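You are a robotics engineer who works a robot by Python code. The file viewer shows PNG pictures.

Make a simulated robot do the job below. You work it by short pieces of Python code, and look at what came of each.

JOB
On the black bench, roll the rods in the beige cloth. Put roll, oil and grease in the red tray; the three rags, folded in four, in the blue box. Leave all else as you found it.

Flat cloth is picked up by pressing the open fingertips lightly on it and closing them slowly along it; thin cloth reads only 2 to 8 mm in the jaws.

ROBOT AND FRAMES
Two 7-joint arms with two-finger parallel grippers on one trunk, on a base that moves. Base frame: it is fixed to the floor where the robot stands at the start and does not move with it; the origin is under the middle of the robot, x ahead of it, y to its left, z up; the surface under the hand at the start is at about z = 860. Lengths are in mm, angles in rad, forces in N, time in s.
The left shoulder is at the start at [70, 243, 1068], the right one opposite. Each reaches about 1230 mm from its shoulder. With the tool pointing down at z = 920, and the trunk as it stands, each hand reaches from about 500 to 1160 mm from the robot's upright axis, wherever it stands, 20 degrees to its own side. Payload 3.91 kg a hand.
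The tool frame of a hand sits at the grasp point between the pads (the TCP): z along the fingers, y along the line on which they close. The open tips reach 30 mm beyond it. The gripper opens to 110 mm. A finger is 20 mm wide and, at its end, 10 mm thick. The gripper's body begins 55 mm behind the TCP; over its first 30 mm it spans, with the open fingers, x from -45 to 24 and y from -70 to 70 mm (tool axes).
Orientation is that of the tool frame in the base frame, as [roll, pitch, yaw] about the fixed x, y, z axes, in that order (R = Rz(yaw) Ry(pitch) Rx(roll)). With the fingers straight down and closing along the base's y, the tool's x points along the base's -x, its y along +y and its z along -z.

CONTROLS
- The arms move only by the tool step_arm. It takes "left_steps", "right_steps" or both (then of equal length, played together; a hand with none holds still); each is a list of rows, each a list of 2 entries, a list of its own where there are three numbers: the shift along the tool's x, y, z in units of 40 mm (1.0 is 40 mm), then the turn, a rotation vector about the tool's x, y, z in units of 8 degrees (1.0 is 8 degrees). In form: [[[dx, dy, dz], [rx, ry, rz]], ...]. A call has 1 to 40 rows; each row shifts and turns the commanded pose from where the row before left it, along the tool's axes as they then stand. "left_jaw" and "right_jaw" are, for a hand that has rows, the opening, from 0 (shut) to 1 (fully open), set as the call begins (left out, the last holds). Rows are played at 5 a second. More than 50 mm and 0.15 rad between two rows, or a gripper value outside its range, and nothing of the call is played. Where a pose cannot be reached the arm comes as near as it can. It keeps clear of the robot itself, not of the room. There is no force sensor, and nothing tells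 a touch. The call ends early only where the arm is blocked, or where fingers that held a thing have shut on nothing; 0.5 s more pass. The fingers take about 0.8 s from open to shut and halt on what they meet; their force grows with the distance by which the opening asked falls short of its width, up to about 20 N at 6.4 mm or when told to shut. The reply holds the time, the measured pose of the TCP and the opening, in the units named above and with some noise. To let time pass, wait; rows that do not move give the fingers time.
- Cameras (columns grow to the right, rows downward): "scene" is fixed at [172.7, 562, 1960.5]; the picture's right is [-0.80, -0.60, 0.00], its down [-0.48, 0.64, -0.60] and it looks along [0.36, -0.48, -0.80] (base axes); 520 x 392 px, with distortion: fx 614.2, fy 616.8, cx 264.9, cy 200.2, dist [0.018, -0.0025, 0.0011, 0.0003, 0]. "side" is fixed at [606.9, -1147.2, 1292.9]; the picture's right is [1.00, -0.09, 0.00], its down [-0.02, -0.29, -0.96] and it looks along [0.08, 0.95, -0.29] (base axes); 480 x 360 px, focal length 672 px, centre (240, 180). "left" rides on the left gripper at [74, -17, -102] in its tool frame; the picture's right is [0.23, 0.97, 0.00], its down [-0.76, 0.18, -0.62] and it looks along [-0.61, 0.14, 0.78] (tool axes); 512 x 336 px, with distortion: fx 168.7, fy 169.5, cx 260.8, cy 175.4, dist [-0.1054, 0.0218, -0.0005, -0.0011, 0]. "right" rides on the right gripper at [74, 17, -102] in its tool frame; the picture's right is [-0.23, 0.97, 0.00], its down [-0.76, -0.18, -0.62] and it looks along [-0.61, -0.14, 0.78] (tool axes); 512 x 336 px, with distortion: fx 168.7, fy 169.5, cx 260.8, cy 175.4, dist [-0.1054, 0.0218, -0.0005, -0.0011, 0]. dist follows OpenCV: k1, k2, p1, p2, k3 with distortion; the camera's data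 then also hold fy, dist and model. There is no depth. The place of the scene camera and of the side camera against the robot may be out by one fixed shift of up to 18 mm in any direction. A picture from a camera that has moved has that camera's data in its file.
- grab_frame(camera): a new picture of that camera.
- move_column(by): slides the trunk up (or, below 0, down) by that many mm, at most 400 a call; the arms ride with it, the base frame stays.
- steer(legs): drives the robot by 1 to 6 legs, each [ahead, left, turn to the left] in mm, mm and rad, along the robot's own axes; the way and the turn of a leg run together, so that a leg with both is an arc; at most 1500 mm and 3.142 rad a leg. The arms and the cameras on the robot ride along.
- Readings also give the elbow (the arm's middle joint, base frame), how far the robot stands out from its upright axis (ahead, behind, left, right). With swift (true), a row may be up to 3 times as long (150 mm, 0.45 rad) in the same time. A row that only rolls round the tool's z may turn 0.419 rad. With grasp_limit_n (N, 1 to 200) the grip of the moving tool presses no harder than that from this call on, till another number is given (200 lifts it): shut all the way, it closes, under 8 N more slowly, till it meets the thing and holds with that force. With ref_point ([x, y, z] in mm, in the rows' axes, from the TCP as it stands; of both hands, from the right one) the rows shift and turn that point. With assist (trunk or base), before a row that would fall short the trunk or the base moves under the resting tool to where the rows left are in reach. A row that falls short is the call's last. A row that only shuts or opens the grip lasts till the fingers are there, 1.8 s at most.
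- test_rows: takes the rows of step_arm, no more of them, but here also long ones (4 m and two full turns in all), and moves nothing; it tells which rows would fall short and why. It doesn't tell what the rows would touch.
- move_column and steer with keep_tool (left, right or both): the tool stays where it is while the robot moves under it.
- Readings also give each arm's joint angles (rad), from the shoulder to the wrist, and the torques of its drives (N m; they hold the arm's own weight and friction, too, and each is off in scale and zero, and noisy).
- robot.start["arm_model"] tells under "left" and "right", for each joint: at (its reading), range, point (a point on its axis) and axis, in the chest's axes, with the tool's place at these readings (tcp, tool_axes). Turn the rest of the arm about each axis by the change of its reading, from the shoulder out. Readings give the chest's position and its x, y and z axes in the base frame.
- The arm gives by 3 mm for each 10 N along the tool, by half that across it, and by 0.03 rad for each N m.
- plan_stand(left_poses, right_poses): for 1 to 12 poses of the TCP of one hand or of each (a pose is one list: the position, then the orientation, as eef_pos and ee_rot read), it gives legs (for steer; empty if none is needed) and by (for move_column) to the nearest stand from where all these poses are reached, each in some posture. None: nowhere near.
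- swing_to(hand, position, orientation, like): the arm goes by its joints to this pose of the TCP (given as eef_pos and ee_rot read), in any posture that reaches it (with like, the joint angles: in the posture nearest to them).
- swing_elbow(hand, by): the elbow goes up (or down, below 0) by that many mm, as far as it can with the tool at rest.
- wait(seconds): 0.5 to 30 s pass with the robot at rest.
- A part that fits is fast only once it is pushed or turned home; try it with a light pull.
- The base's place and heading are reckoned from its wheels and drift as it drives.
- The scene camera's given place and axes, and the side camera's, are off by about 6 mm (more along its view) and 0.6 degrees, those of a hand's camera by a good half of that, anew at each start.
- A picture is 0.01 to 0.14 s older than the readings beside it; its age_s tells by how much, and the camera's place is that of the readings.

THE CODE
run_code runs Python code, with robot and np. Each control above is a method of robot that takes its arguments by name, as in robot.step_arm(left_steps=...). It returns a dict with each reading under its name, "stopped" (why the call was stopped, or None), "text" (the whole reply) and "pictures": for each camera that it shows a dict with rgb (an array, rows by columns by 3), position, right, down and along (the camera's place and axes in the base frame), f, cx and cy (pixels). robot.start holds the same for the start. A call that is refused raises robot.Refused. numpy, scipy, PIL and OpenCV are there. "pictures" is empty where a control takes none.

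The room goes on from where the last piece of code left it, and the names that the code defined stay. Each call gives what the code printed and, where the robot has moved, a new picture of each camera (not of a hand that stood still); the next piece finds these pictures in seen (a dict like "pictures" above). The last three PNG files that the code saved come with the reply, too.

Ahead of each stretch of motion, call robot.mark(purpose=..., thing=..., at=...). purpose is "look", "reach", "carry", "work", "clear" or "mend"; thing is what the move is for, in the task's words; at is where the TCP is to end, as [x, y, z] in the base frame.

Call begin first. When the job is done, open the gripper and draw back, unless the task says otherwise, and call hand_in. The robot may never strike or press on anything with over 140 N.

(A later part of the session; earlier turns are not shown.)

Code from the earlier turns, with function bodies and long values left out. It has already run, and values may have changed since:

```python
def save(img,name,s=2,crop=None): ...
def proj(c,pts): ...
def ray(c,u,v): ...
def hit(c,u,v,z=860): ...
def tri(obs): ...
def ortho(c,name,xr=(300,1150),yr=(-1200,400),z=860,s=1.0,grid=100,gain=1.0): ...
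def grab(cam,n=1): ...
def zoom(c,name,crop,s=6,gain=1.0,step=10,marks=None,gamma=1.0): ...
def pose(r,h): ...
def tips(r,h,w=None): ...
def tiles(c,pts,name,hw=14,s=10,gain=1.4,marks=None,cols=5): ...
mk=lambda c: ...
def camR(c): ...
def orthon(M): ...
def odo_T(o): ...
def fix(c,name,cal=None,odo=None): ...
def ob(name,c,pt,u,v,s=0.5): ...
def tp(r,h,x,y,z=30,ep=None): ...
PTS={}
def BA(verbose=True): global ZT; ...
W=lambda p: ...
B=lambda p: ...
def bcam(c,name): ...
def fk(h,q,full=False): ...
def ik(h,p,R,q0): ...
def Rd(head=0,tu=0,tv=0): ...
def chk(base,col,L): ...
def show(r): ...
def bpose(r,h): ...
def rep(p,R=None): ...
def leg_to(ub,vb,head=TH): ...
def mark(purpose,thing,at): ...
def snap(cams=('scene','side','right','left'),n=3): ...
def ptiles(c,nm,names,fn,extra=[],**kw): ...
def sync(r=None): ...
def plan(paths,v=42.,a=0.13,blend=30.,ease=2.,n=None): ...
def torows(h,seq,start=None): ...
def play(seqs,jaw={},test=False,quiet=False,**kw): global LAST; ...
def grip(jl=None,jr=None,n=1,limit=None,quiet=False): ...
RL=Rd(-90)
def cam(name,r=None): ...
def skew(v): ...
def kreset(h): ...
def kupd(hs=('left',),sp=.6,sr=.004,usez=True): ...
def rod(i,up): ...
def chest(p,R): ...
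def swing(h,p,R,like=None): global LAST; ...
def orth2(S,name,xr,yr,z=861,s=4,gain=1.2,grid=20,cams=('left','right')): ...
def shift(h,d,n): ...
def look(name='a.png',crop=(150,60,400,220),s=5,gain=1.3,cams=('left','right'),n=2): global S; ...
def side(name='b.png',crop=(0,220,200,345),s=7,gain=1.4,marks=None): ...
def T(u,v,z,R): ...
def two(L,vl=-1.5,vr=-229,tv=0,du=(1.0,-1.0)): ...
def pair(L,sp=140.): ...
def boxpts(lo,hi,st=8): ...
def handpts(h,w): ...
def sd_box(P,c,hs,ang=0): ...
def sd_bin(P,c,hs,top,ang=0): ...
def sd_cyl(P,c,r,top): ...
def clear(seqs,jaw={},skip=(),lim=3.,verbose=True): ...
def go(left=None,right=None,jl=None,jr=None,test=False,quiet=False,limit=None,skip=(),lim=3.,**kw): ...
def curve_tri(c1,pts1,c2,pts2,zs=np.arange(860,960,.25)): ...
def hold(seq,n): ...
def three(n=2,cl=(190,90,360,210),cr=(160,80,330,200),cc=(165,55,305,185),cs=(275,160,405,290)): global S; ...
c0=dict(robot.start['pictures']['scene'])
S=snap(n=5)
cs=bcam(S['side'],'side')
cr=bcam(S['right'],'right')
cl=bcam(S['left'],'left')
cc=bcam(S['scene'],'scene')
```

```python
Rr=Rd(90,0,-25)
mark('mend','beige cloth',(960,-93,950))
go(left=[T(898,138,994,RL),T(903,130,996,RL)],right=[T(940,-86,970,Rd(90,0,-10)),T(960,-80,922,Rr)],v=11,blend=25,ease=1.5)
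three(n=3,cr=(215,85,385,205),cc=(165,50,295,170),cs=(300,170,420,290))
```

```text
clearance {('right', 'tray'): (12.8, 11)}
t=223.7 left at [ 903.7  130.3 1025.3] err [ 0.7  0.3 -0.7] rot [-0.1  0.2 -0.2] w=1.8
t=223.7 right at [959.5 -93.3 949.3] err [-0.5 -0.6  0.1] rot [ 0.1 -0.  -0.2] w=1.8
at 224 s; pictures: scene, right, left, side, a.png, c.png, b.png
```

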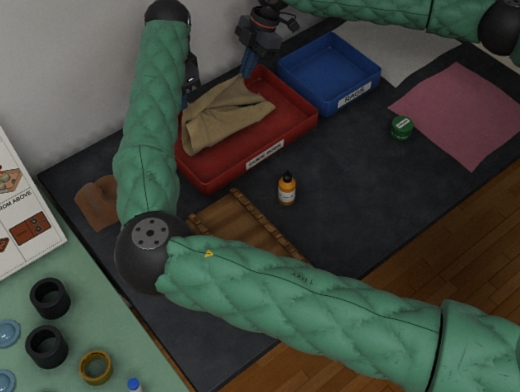

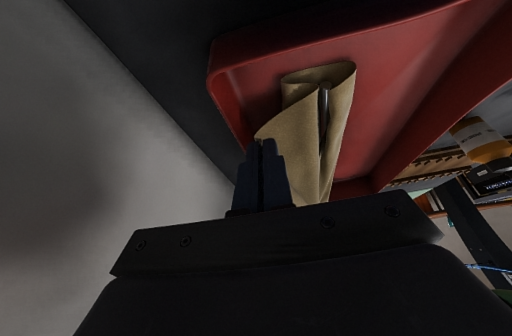

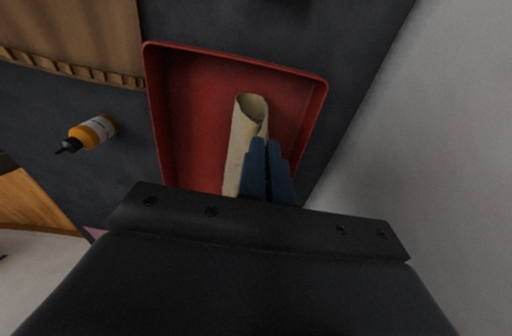

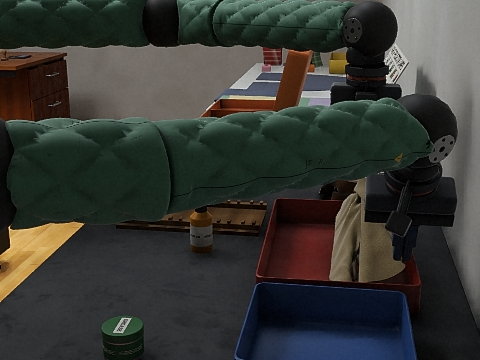

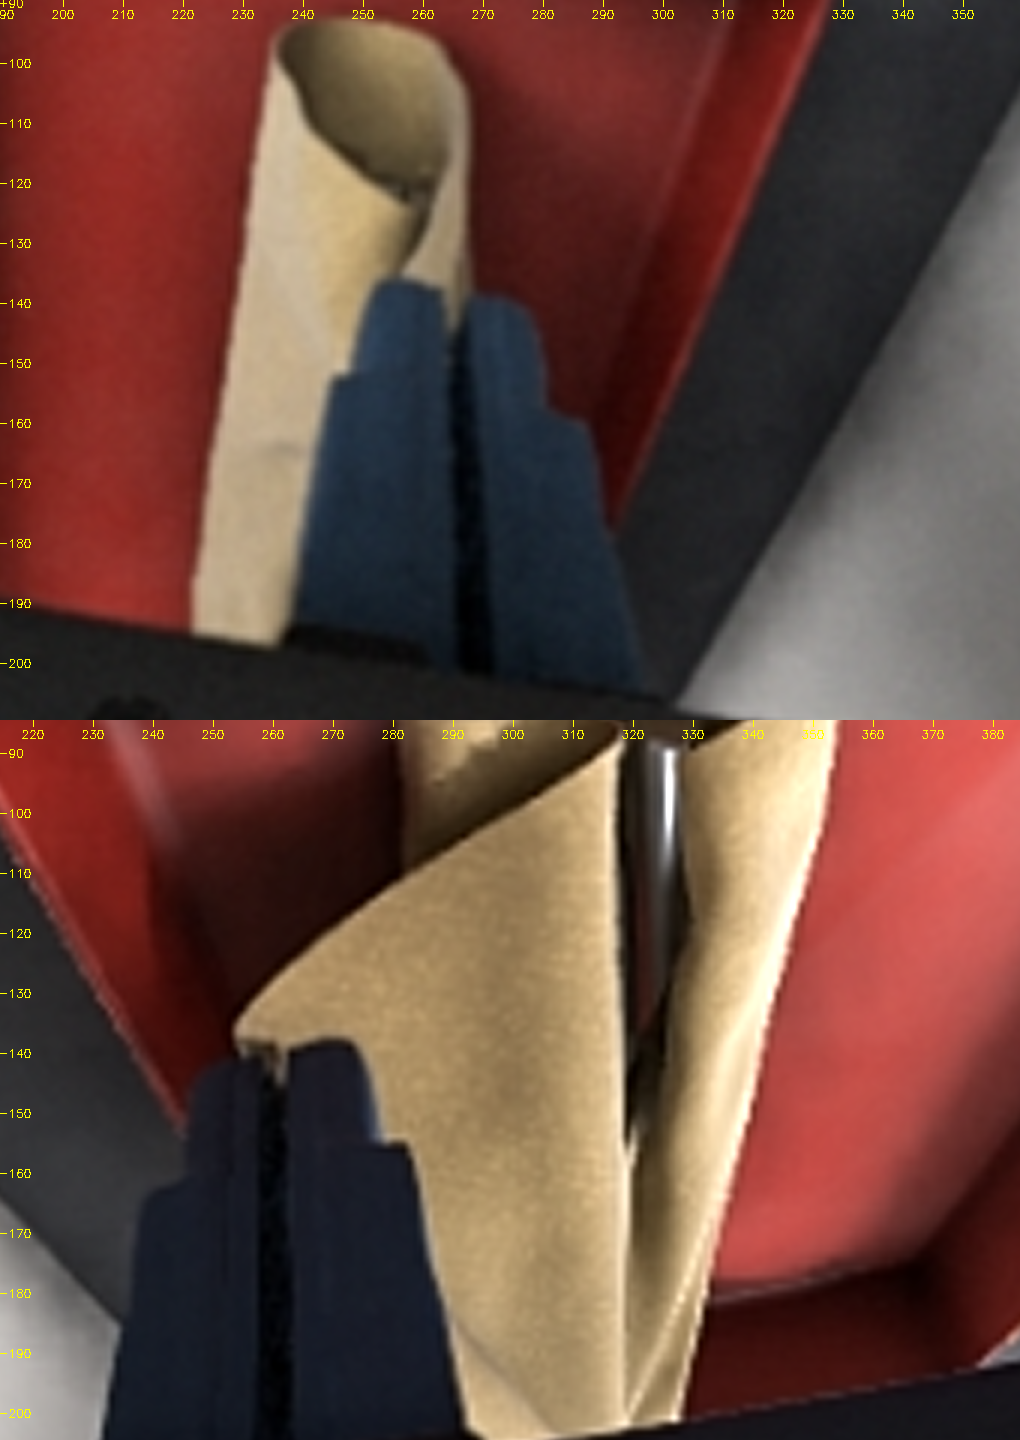

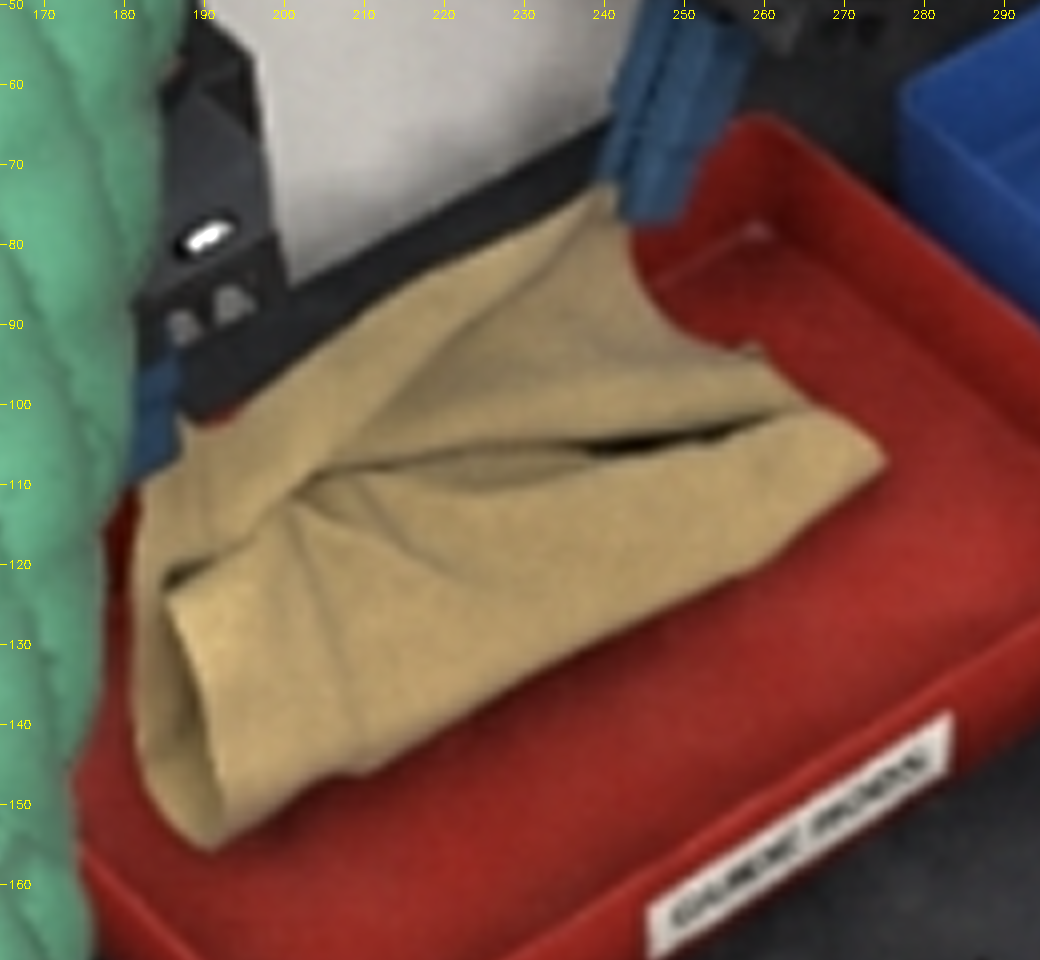

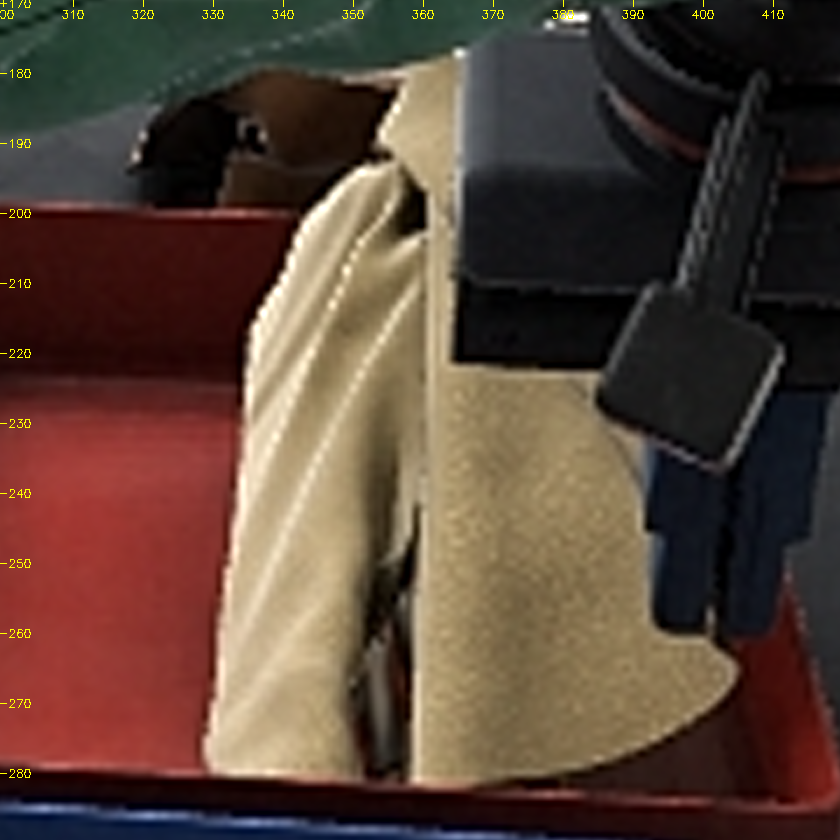

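```python
zoom(S['right'],'a.png',(270,52,365,135),s=12,gain=2.2,step=5,gamma=0.8)
cr=bcam(S['right'],'right');cc=bcam(S['scene'],'scene');cs=bcam(S['side'],'side');cl=bcam(S['left'],'left')
print(cr['position'])
```

```text
[ 945.  -199.  1006.2]
at 224 s; pictures: a.png
```

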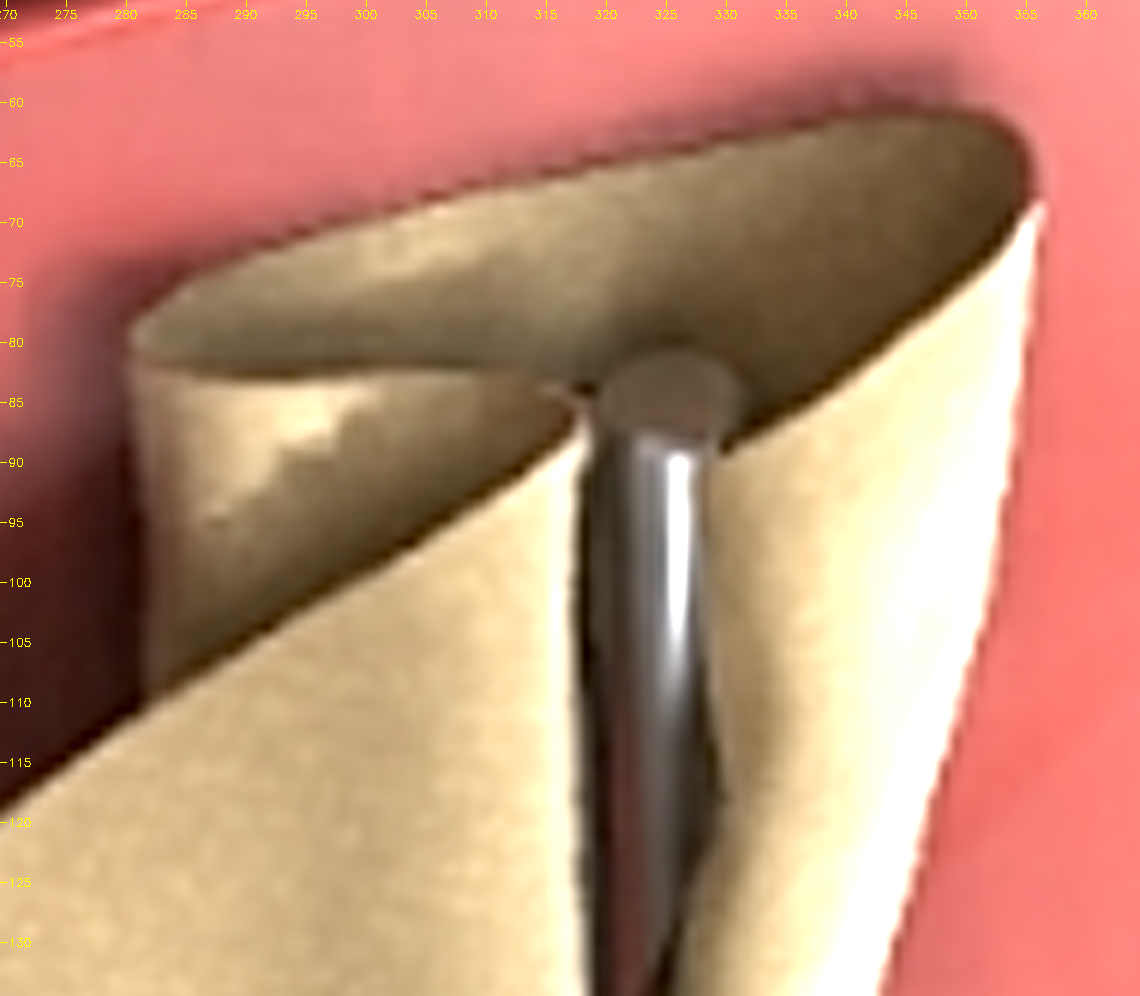

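```python
for nm,a,b in [('front',(281,80),(258.5,92.5)),('S',(317.5,86),(262,100.3)),('Acorner',(330,89.3),(265,100.6)),('rear',(355.5,66),(275.3,107)),('belly',(253.5,137),(243.5,78))]:
    print(nm,tri([(cr,*a),(cc,*b)]))
for z in (865,870,875,880,885,890): print(z,'rodend',hit(cr,325.3,84.7,z),'A',hit(cr,330,89.3,z),'S',hit(cr,317.5,86,z))
print([hit(cr,u,v,865.5).round(0) for u,v in [(290,72),(300,69),(320,64.5),(340,60.5),(350,60.5)]])
print('belly',tri([(cr,253.5,137),(cs,405,265)]))
print('L A corner',tri([(cl,258.5,123.5),(cc,185.3,123)]))
print('L bottom',tri([(cl,240,93),(cc,191,156)]))
```

```text
front (array([ 932.7, -104.5,  869.7]), [0.6032812884303127, 0.6032812884302586])
S (array([901.7, -92.3, 873.8]), [0.5074549325872602, 0.507454932587375])
Acorner (array([891.7, -92.5, 880.8]), [0.47553038035638384, 0.4755303803566304])
rear (array([ 867.2, -104. ,  871.1]), [1.3054021433914111, 1.305402143391287])
belly (array([965.4, -83.1, 907.6]), [1.4851839345241002, 1.485183934523685])
865 rodend [890.8 -85.2 865. ] A [885.3 -78.6 865. ] S [898.4 -85.6 865. ]
870 rodend [892.7 -89.3 870. ] A [887.4 -82.9 870. ] S [900.1 -89.6 870. ]
875 rodend [894.6 -93.3 875. ] A [889.5 -87.2 875. ] S [901.7 -93.6 875. ]
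880 rodend [896.5 -97.3 880. ] A [891.7 -91.4 880. ] S [903.4 -97.7 880. ]
885 rodend [ 898.4 -101.3  885. ] A [893.8 -95.7 885. ] S [ 905.  -101.7  885. ]
890 rodend [ 900.4 -105.4  890. ] A [895.9 -99.9 890. ] S [ 906.7 -105.7  890. ]
[array([ 924., -107.,  866.]), array([ 915., -107.,  866.]), array([ 898., -108.,  866.]), array([ 880., -107.,  866.]), array([ 871., -105.,  866.])]
belly (array([965.7, -83.1, 908.5]), [0.8749427433969361, 0.8749427433971323])
L A corner (array([898.5, 130.2, 943.6]), [0.6624673772952335, 0.662467377295178])
L bottom (array([867.8, 142.5, 869.5]), [1.4427867389669784, 1.4427867389669522])
at 224 s; pictures: none, as the robot has not moved
```

```python
zoom(S['right'],'a.png',(290,80,360,210),s=9,gain=1.5,step=5,gamma=0.9)
zoom(S['scene'],'c.png',(180,85,280,160),s=12,gain=1.9,step=5)
zoom(S['side'],'b.png',(322,180,372,285),s=11,gain=1.3,step=5)
```

```text
at 224 s; pictures: a.png, c.png, b.png
```

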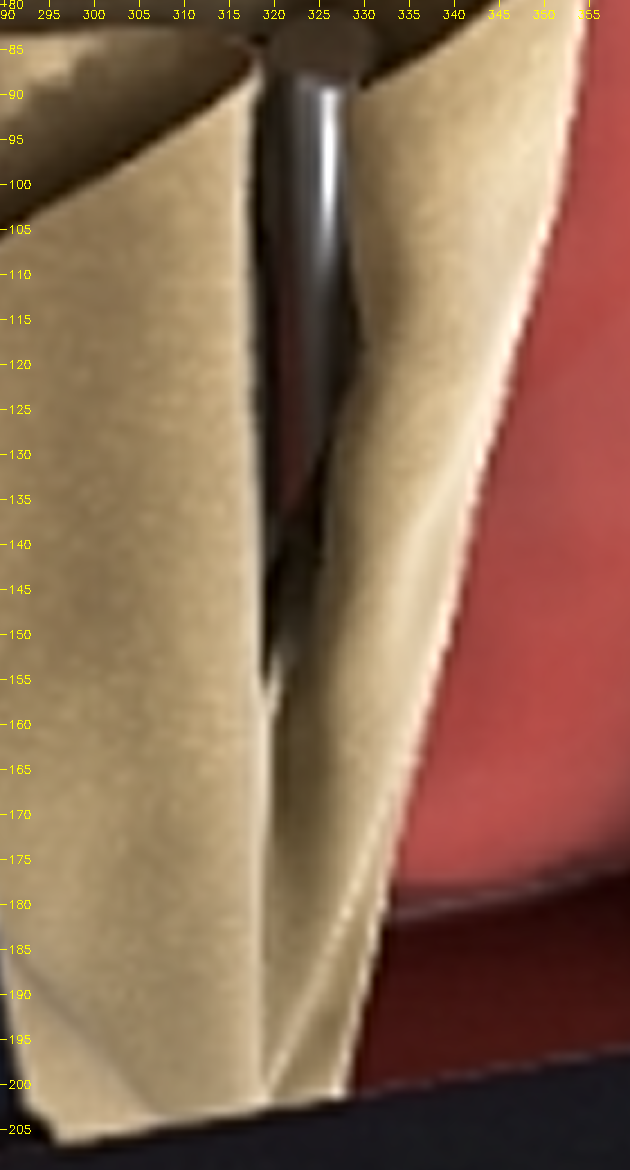

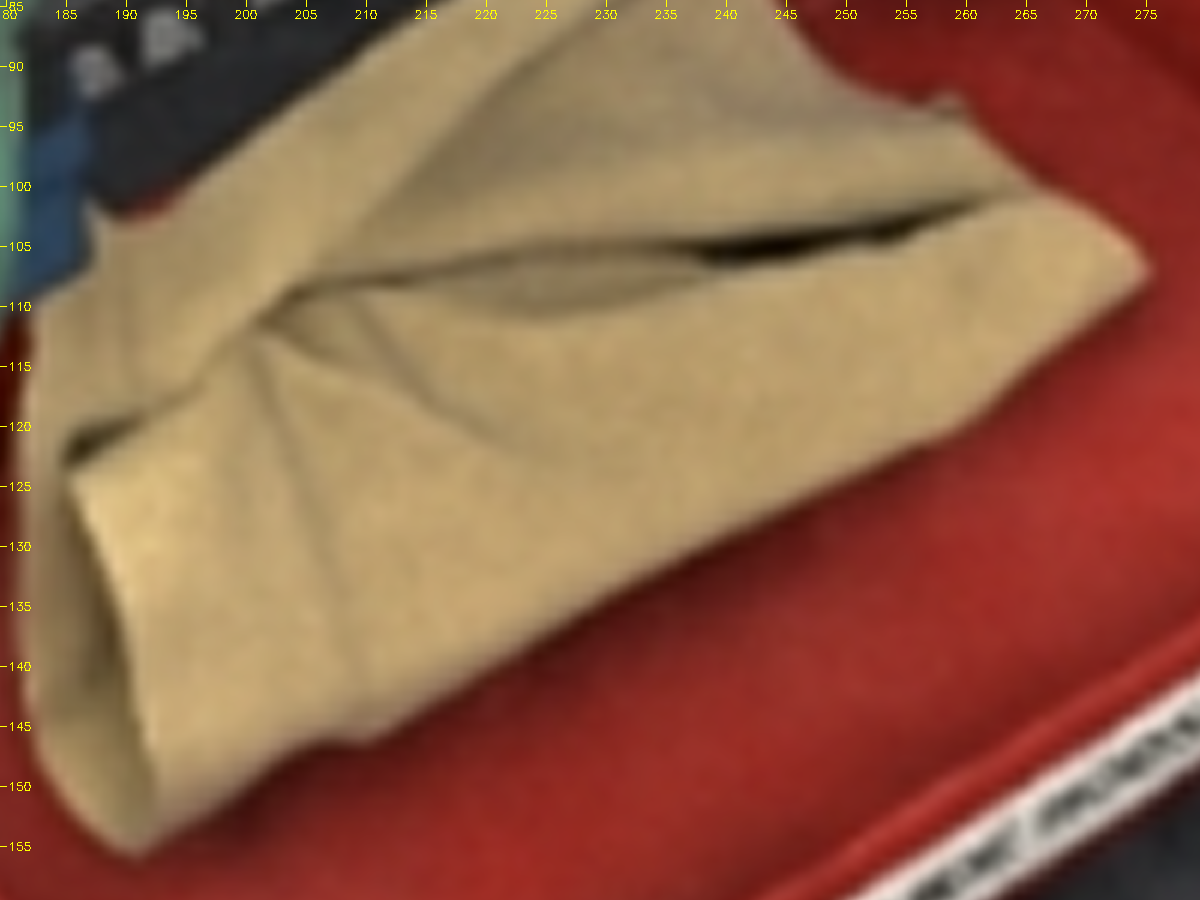

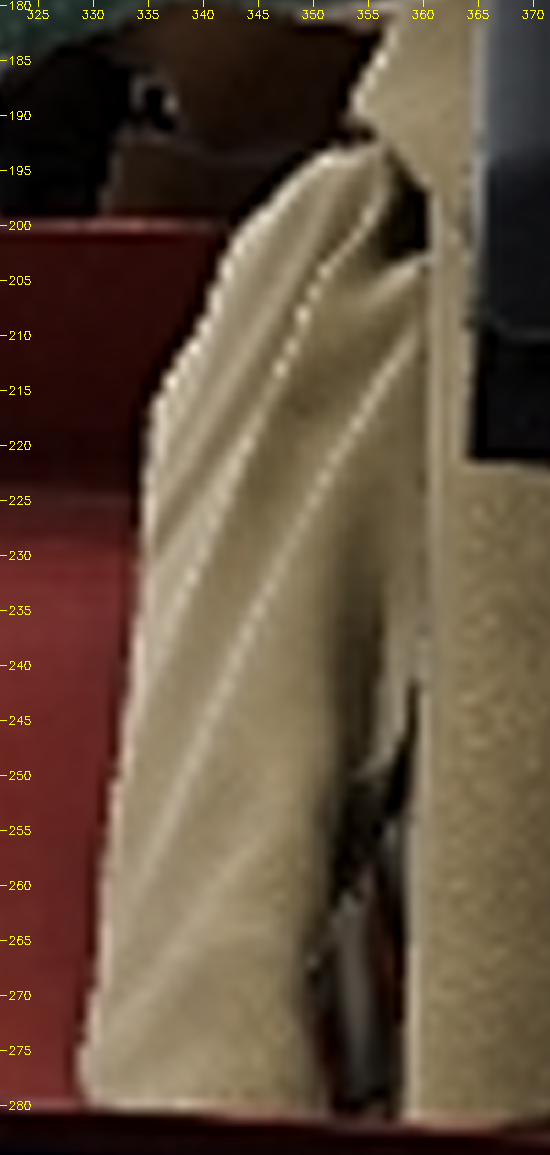

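```python
mark('look','roll',(903,130,1026))
go(left=[T(903,130,996,Rd(-125))],a=0.14,ease=1.5)
S=snap(('left','scene'),3)
zoom(S['left'],'a.png',(200,85,340,215),s=8,gain=1.8,step=10)
```

```text
clearance {}
t=225.3 left at [ 903.8  130.4 1025.4] err [ 0.8  0.4 -0.6] rot [ 0.  -0.1 -0.1] w=1.8
at 227 s; pictures: scene, left, side, a.png
```

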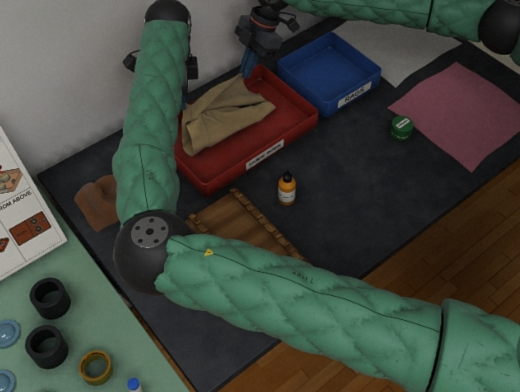

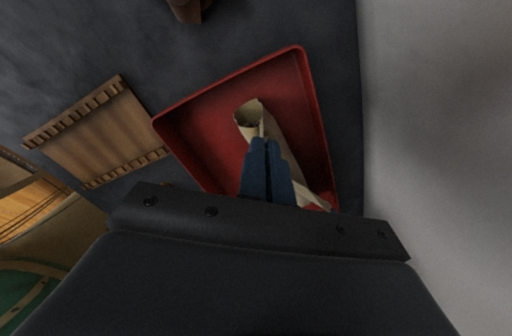

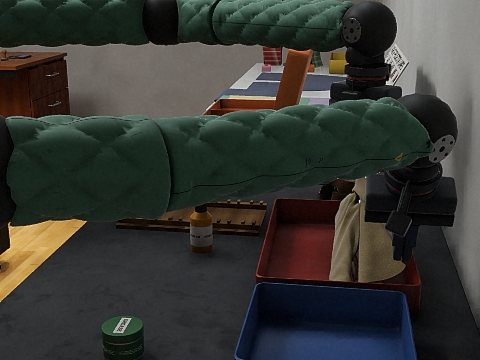

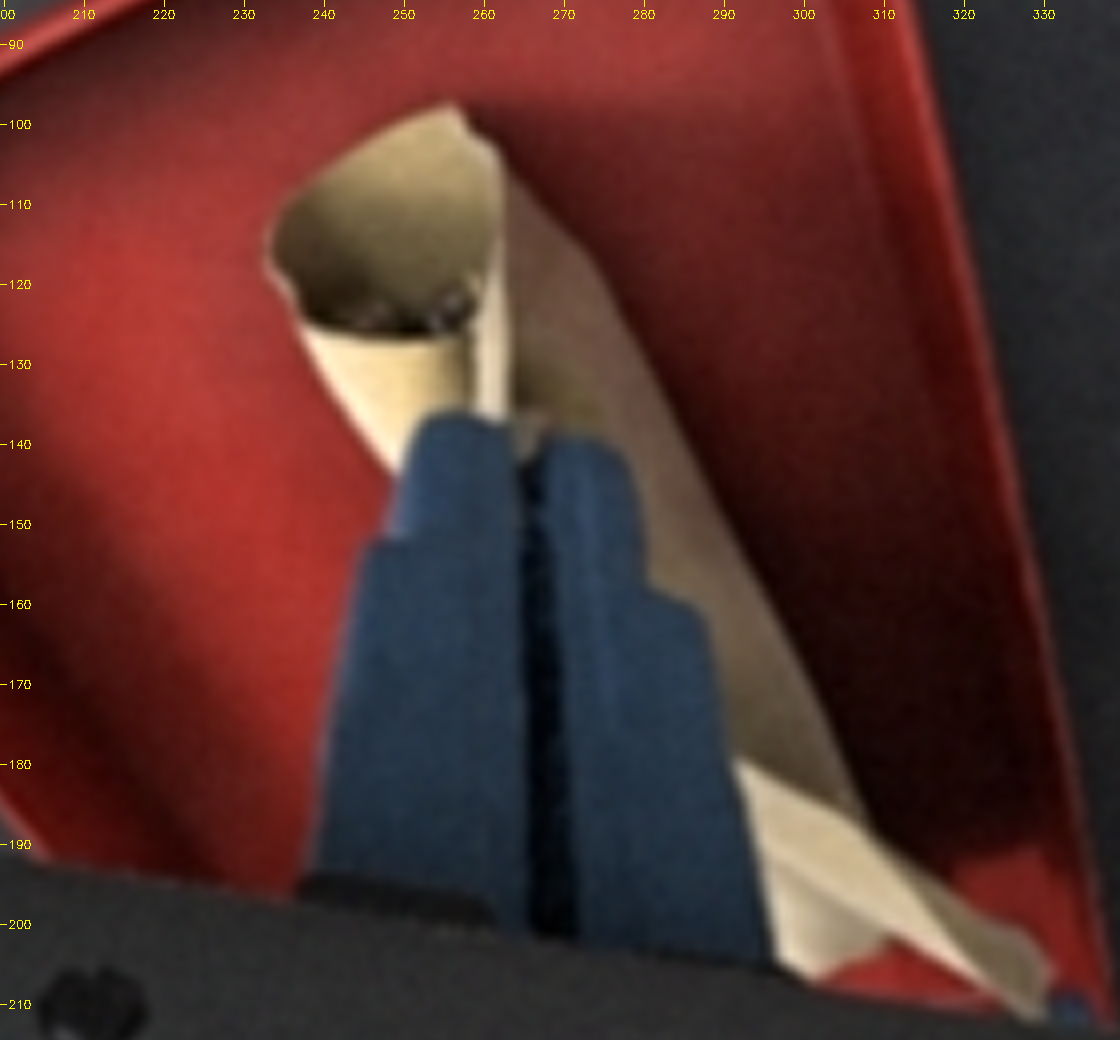

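```python
cl=bcam(S['left'],'left');print(cl['position'])
print(proj(cl,np.array([[900,85,955],[905,95,955],[900,60,950],[898,130,944],[890,110,875]])).round(1))
zoom(S['left'],'a.png',(228,95,285,145),s=18,gain=2.2,step=5,gamma=0.75)
for z in(872,880,890):print(hit(cl,246,124,z),hit(cl,256,123,z))
```

```text
[ 929.9  199.1 1127.9]
[[273.  162.4]
 [274.2 154.6]
 [278.8 174.7]
 [257.8 127. ]
 [258.7 122.7]]
[870.1 114.4 872. ] [885.4 110.1 872. ]
[872.  117.1 880. ] [886.8 112.9 880. ]
[874.3 120.4 890. ] [888.5 116.4 890. ]
at 227 s; pictures: a.png
```

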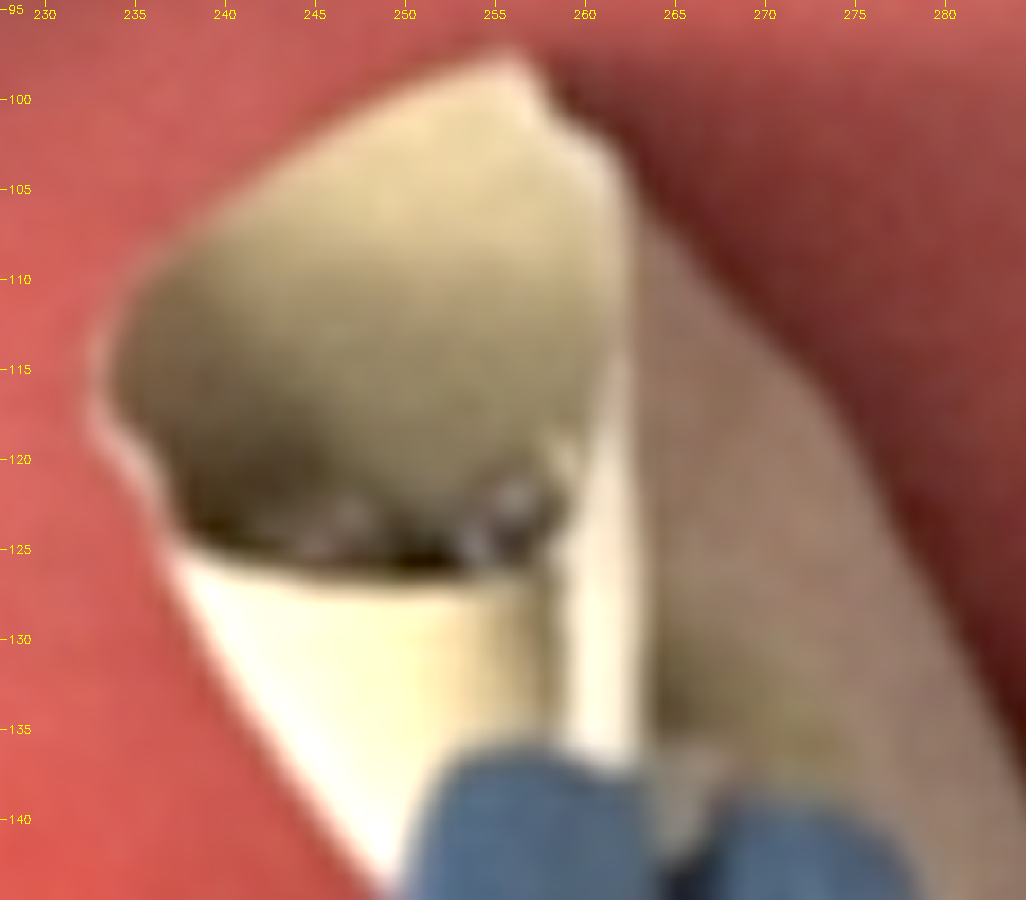

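```python
S=snap(('scene','side','right'),2)
cr=bcam(S['right'],'right');cc=bcam(S['scene'],'scene');cs=bcam(S['side'],'side')
print('A ridge (scene x side)');curve_tri(cc,[(258,102.3),(250,104.5),(240,107),(232,109.5),(225,111),(217,110)],cs,[(349,285),(349,275),(350,262),(351,245),(352,228),(355,215)])
print('A ridge (scene x right)');curve_tri(cc,[(258,102.3),(250,104.5),(240,107),(232,109.5),(225,111),(217,110)],cr,[(330,90),(330,105),(331,118),(328,135),(326,155),(326,170),(324,185)])
print('B fold');curve_tri(cc,[(258,100.5),(250,102.5),(240,104),(230,105),(220,106),(210,107.5)],cr,[(318,86),(317,105),(318,135),(319,160),(319,200)])
print('A rear');curve_tri(cc,[(270,111),(260,119.5),(250,123.5),(235,131),(220,139),(210,146)],cr,[(356,68),(352,100),(346,120),(340,150),(334,175),(328,200)])
```

```text
A ridge (scene x side)
(258, 102.3) [888.7 -69.  891.8] 0.14
(250, 104.5) [889.6 -45.4 898.5] 0.12
(240, 107) [890.3 -16.3 908. ] 0.06
(232, 109.5) [890.9   6.6 913.8] 0.12
(225, 111) [891.6  26.  920.8] 0.06
(217, 110) [895.6  45.1 933. ] 0.26
A ridge (scene x right)
(258, 102.3) [891.1 -70.9 888.8] 0.12
(250, 104.5) [892.2 -47.4 895.2] 0.05
(240, 107) [893.3 -18.4 904.2] 0.13
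(232, 109.5) [892.4   5.6 912. ] 0.08
(225, 111) [893.4  24.8 918.5] 0.1
(217, 110) [901.6  41.2 925.8] 7.56
B fold
(258, 100.5) [902.6 -80.  880.2] 0.08
(250, 102.5) [902.5 -55.2 889. ] 0.28
(240, 104) [902.6 -25.5 902.5] 0.19
(230, 105) [902.7   3.4 917.2] 0.27
(220, 106) [903.4  31.  930.8] 0.28
(210, 107.5) [907.   56.1 939. ] 3.78
A rear
(270, 111) [864.6 -87.  870. ] 0.3
(260, 119.5) [859.8 -52.1 867.2] 0.17
(250, 123.5) [861.2 -22.7 871.8] 0.04
(235, 131) [860.1  22.8 877.5] 0.06
(220, 139) [859.1  67.  881.2] 0.21
(210, 146) [856.3  97.6 881.2] 0.19
at 228 s; pictures: none, as the robot has not moved
```

```python
Rr=Rd(90,0,-25)
mark('mend','beige cloth',(956,-95,925))
go(left=[T(901,128,995,RL)],right=[T(956,-82,897,Rr)],v=9,ease=1.5)
grip(jr=13,n=1,quiet=True)
mark('mend','beige cloth',(884,-8,975))
go(right=[T(952,-92,935,Rr),T(900,-50,960,Rr),T(884,3,945,Rr)],v=25,blend=20,ease=1.5,lim=2)
kupd(('right',))
three(n=2,cr=(190,70,340,200),cc=(165,50,295,170),cs=(300,170,420,290))
```

```text
clearance {('right', 'tray'): (10.0, 6)}
t=229.8 left at [ 901.1  127.7 1024.7] err [ 0.1 -0.3 -0.3] rot [0.1 0.1 0.1] w=1.8
t=229.8 right at [955.4 -95.6 924.5] err [-0.6 -0.9  0.3] rot [ 0.1 -0.  -0.1] w=1.8
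clearance {('right', 'tray'): (7.8, 0)}
t=232.6 right at [883.9 -10.7 972.8] err [-0.1 -1.1  0.6] rot [-0.   0.1 -0.2] w=12.8
Traceback (most recent call last):
  File "code88", line 9, in <module>
    three(n=2,cr=(190,70,340,200),cc=(165,50,295,170),cs=(300,170,420,290))
    ~~~~~^^^^^^^^^^^^^^^^^^^^^^^^^^^^^^^^^^^^^^^^^^^^^^^^^^^^^^^^^^^^^^^^^^
  File "code76", line 8, in three
    Image.fromarray(np.vstack(ims)).save('a.png')
                    ~~~~~~~~~^^^^^
ValueError: all the input array dimensions except for the concatenation axis must match exactly, but along dimension 1, the array at index 0 has size 1020 and the array at index 1 has size 900
at 233 s; pictures: scene, right, left, side
```

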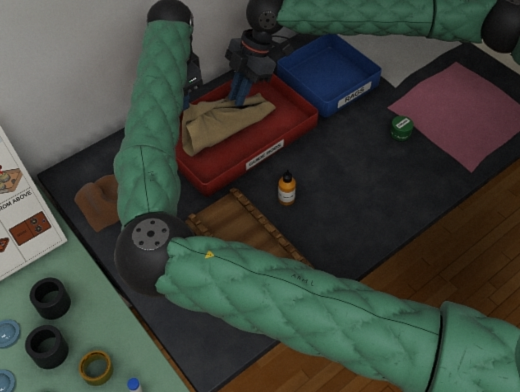

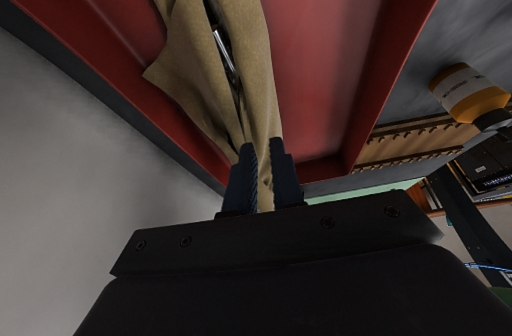

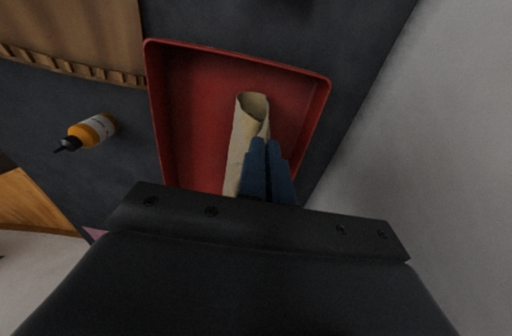

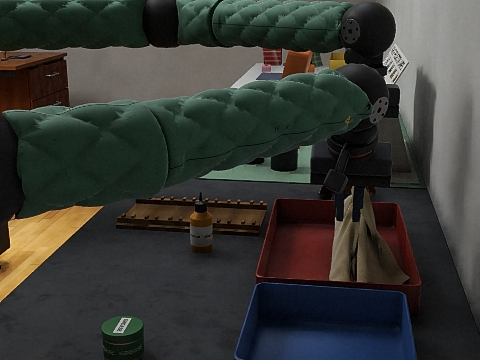

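```python
zoom(S['right'],'a.png',(130,0,300,215),s=6,gain=1.7,step=10)
zoom(S['scene'],'c.png',(175,70,285,162),s=11,gain=1.9,step=5)
zoom(S['side'],'b.png',(322,180,422,285),s=10,gain=1.5,step=5)
```

```text
at 233 s; pictures: a.png, c.png, b.png
```

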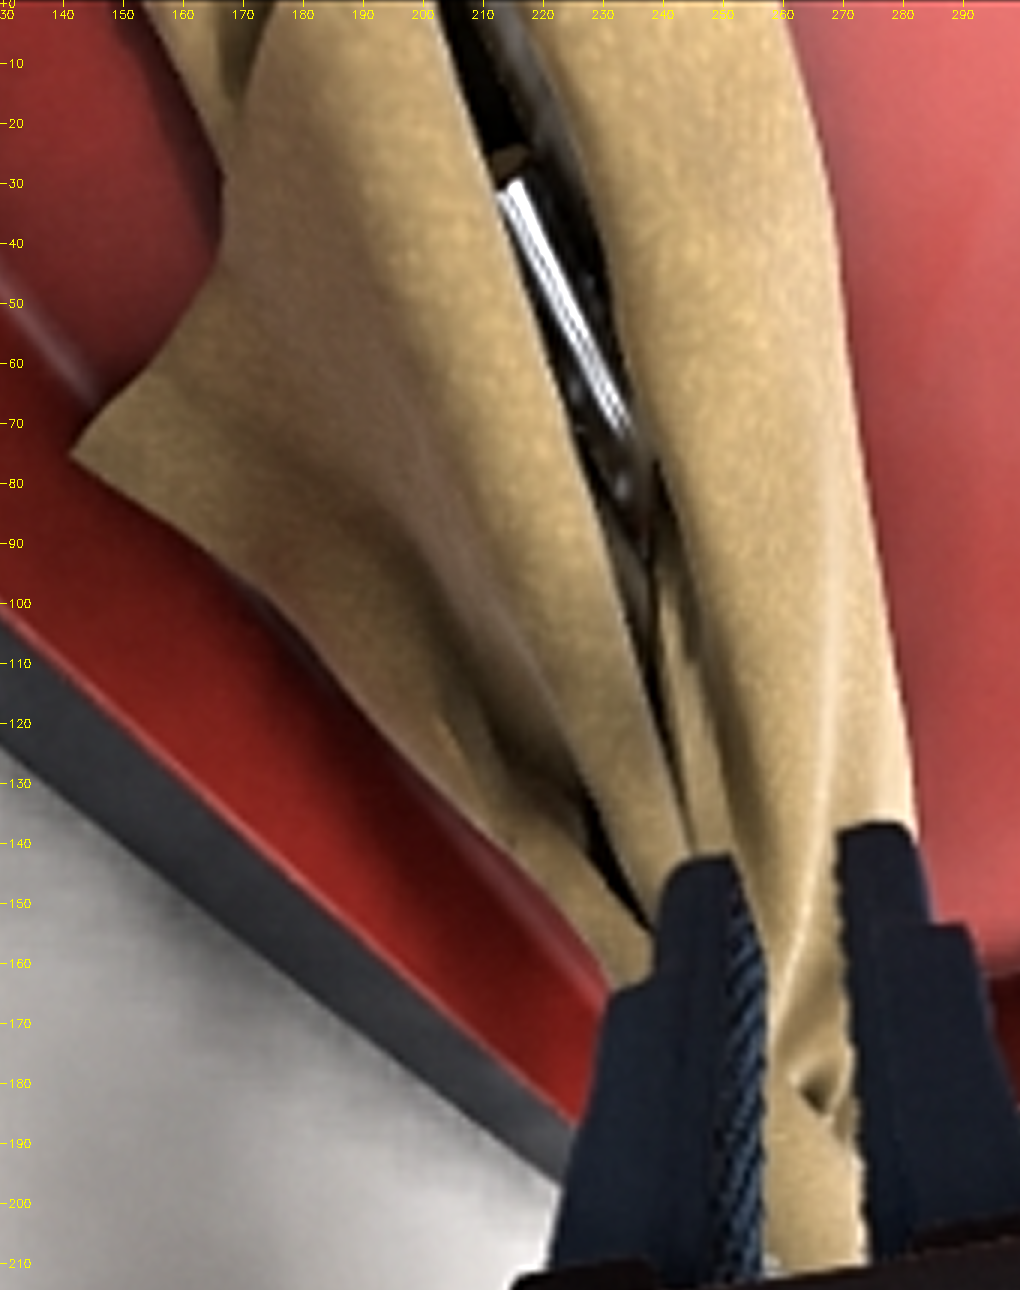

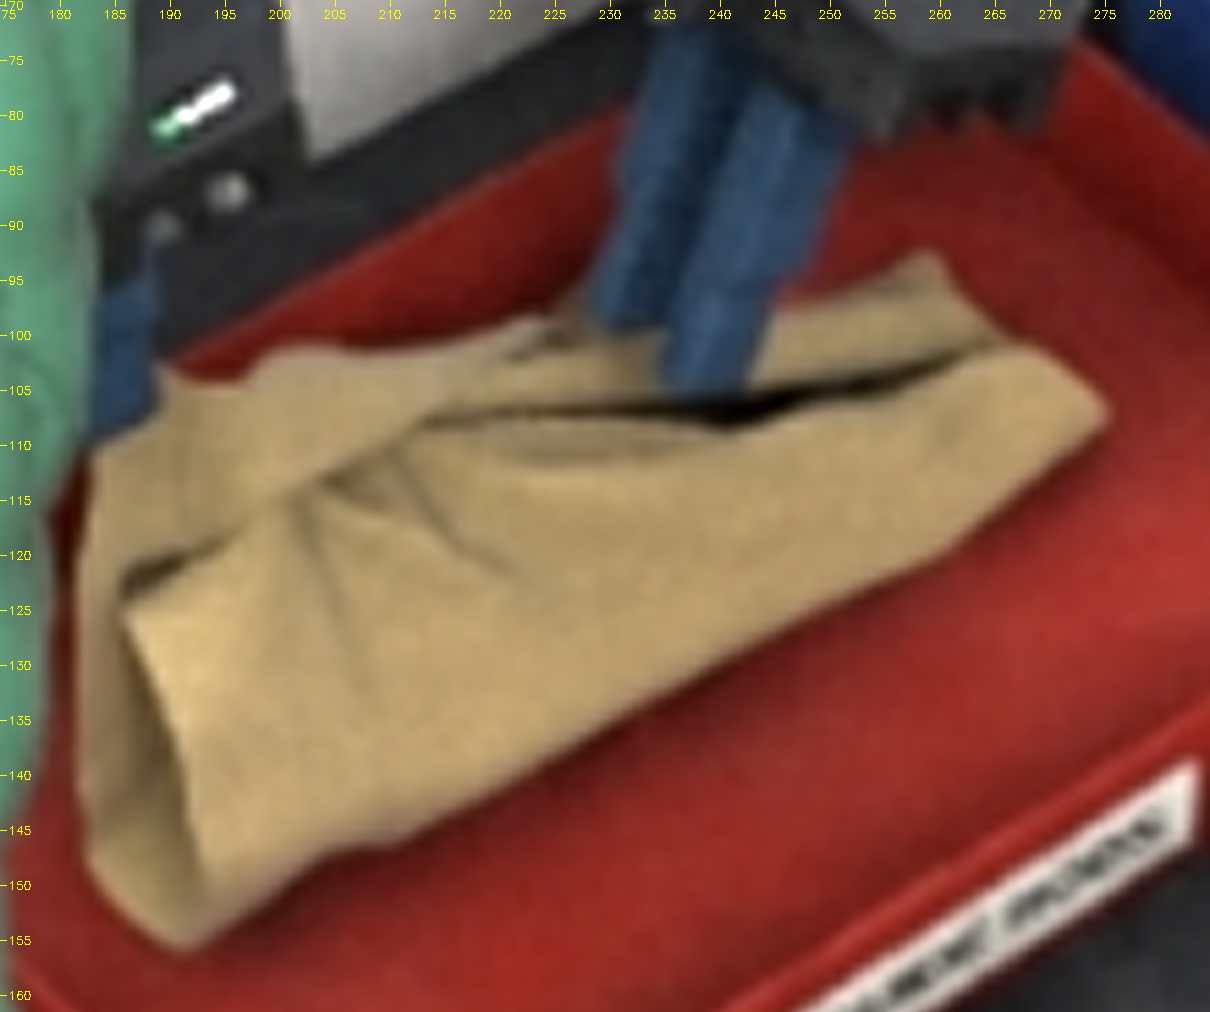

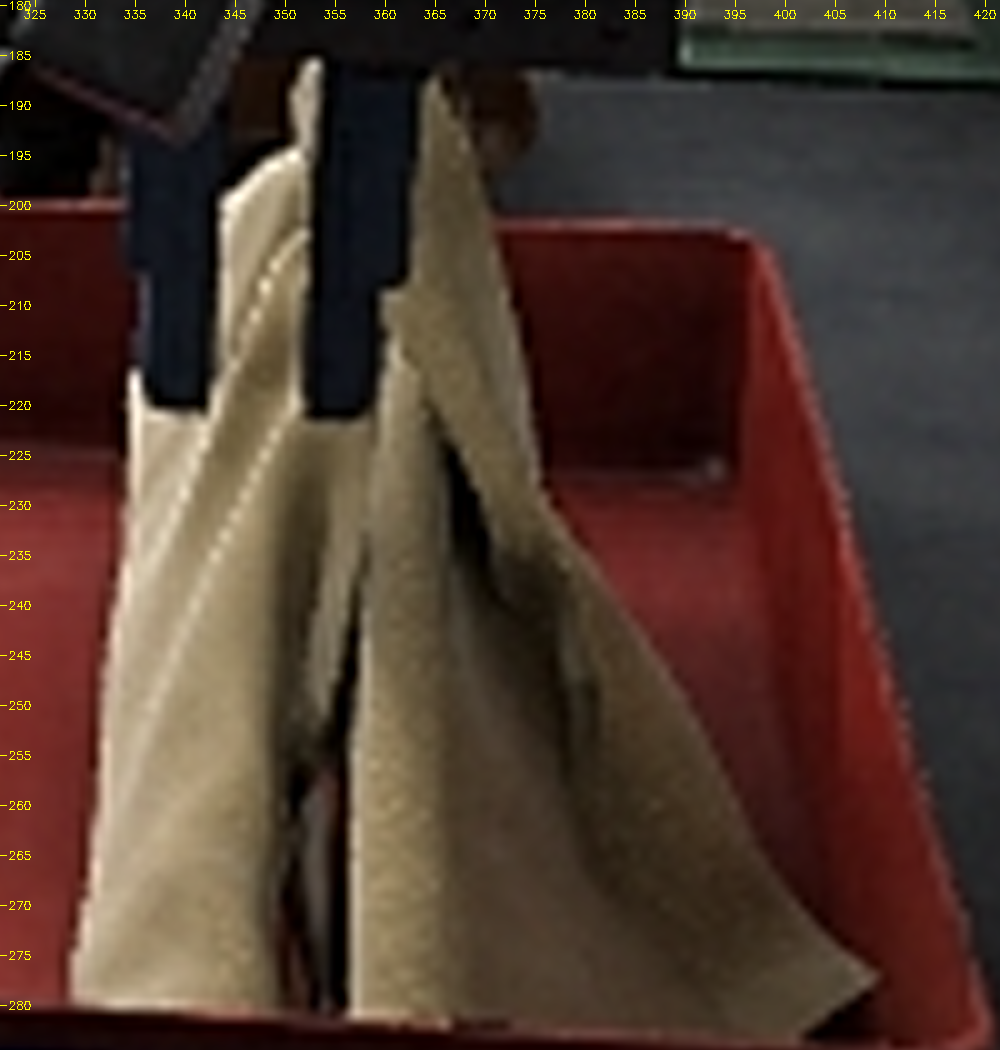

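```python
cr=bcam(S['right'],'right');cc=bcam(S['scene'],'scene');cs=bcam(S['side'],'side')
print(cr['position'])
for z in(870,876,882,888,894):print(z,hit(cr,214,27,z),hit(cr,226,51,z),hit(cr,236,73,z))
for z in(900,910,920):print(z,hit(cr,236,73,z),hit(cr,240,85,z))
print('B corner',tri([(cr,141.5,75.5),(cs,409,277.5)]))
print('rivet?',tri([(cr,265,183),(cc,205,113.5)]))
zoom(S['right'],'a.png',(195,0,255,130),s=10,gain=3.0,step=5,gamma=.6)
zoom(S['side'],'b.png',(342,235,366,285),s=22,gain=2.5,step=5,gamma=.7)
```

```text
[ 869.6 -116.2 1029.6]
870 [901.2 -66.  870. ] [899.  -46.5 870. ] [897.3 -24.9 870. ]
876 [900.1 -67.9 876. ] [897.9 -49.1 876. ] [896.2 -28.3 876. ]
882 [898.9 -69.8 882. ] [896.8 -51.8 882. ] [895.2 -31.8 882. ]
888 [897.7 -71.7 888. ] [895.7 -54.4 888. ] [894.1 -35.2 888. ]
894 [896.5 -73.5 894. ] [894.5 -57.  894. ] [893.1 -38.6 894. ]
900 [892.1 -42.1 900. ] [892.3 -31.1 900. ]
910 [890.3 -47.8 910. ] [890.5 -37.7 910. ]
920 [888.6 -53.5 920. ] [888.8 -44.3 920. ]
B corner (array([975.7, -54. , 877.4]), [1.3246224422705464, 1.32462244227016])
rivet? (array([896.4,  77.6, 942.4]), [0.361702588454352, 0.3617025884546382])
at 233 s; pictures: a.png, b.png
```

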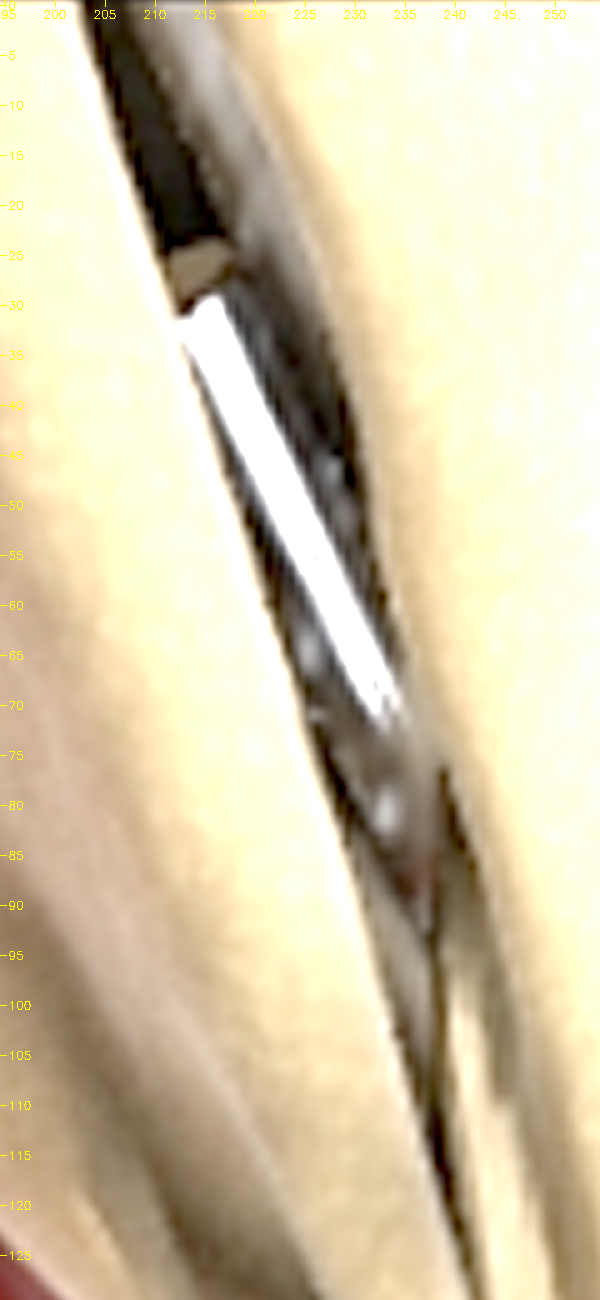

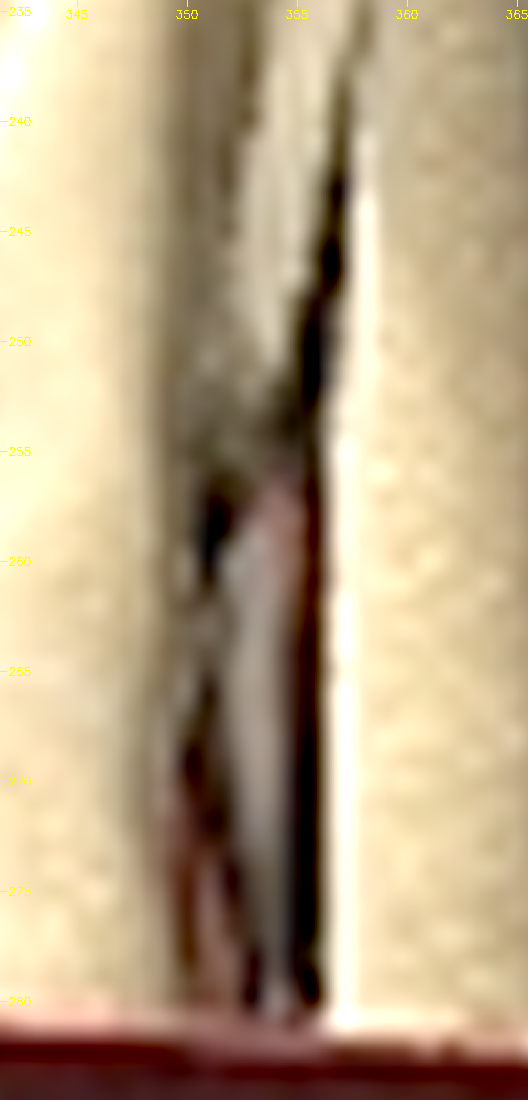

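```python
Rr=Rd(90,0,-25)
mark('mend','beige cloth',(882,2,930))
go(right=[T(881.5,9,926,Rr),T(882,15,903,Rr)],jr=24,v=9,blend=8,ease=1.5)
S=snap(('right','side','scene'),2)
zoom(S['right'],'a.png',(200,70,320,215),s=7,gain=1.7,step=10)
zoom(S['side'],'b.png',(312,180,402,285),s=9,gain=1.5,step=5)
```

```text
clearance {}
t=234.5 right at [881.6   1.7 930.2] err [-0.4 -0.7  0. ] rot [-0.   0.2 -0.1] w=23.5
at 234 s; pictures: scene, right, side, a.png, b.png
```

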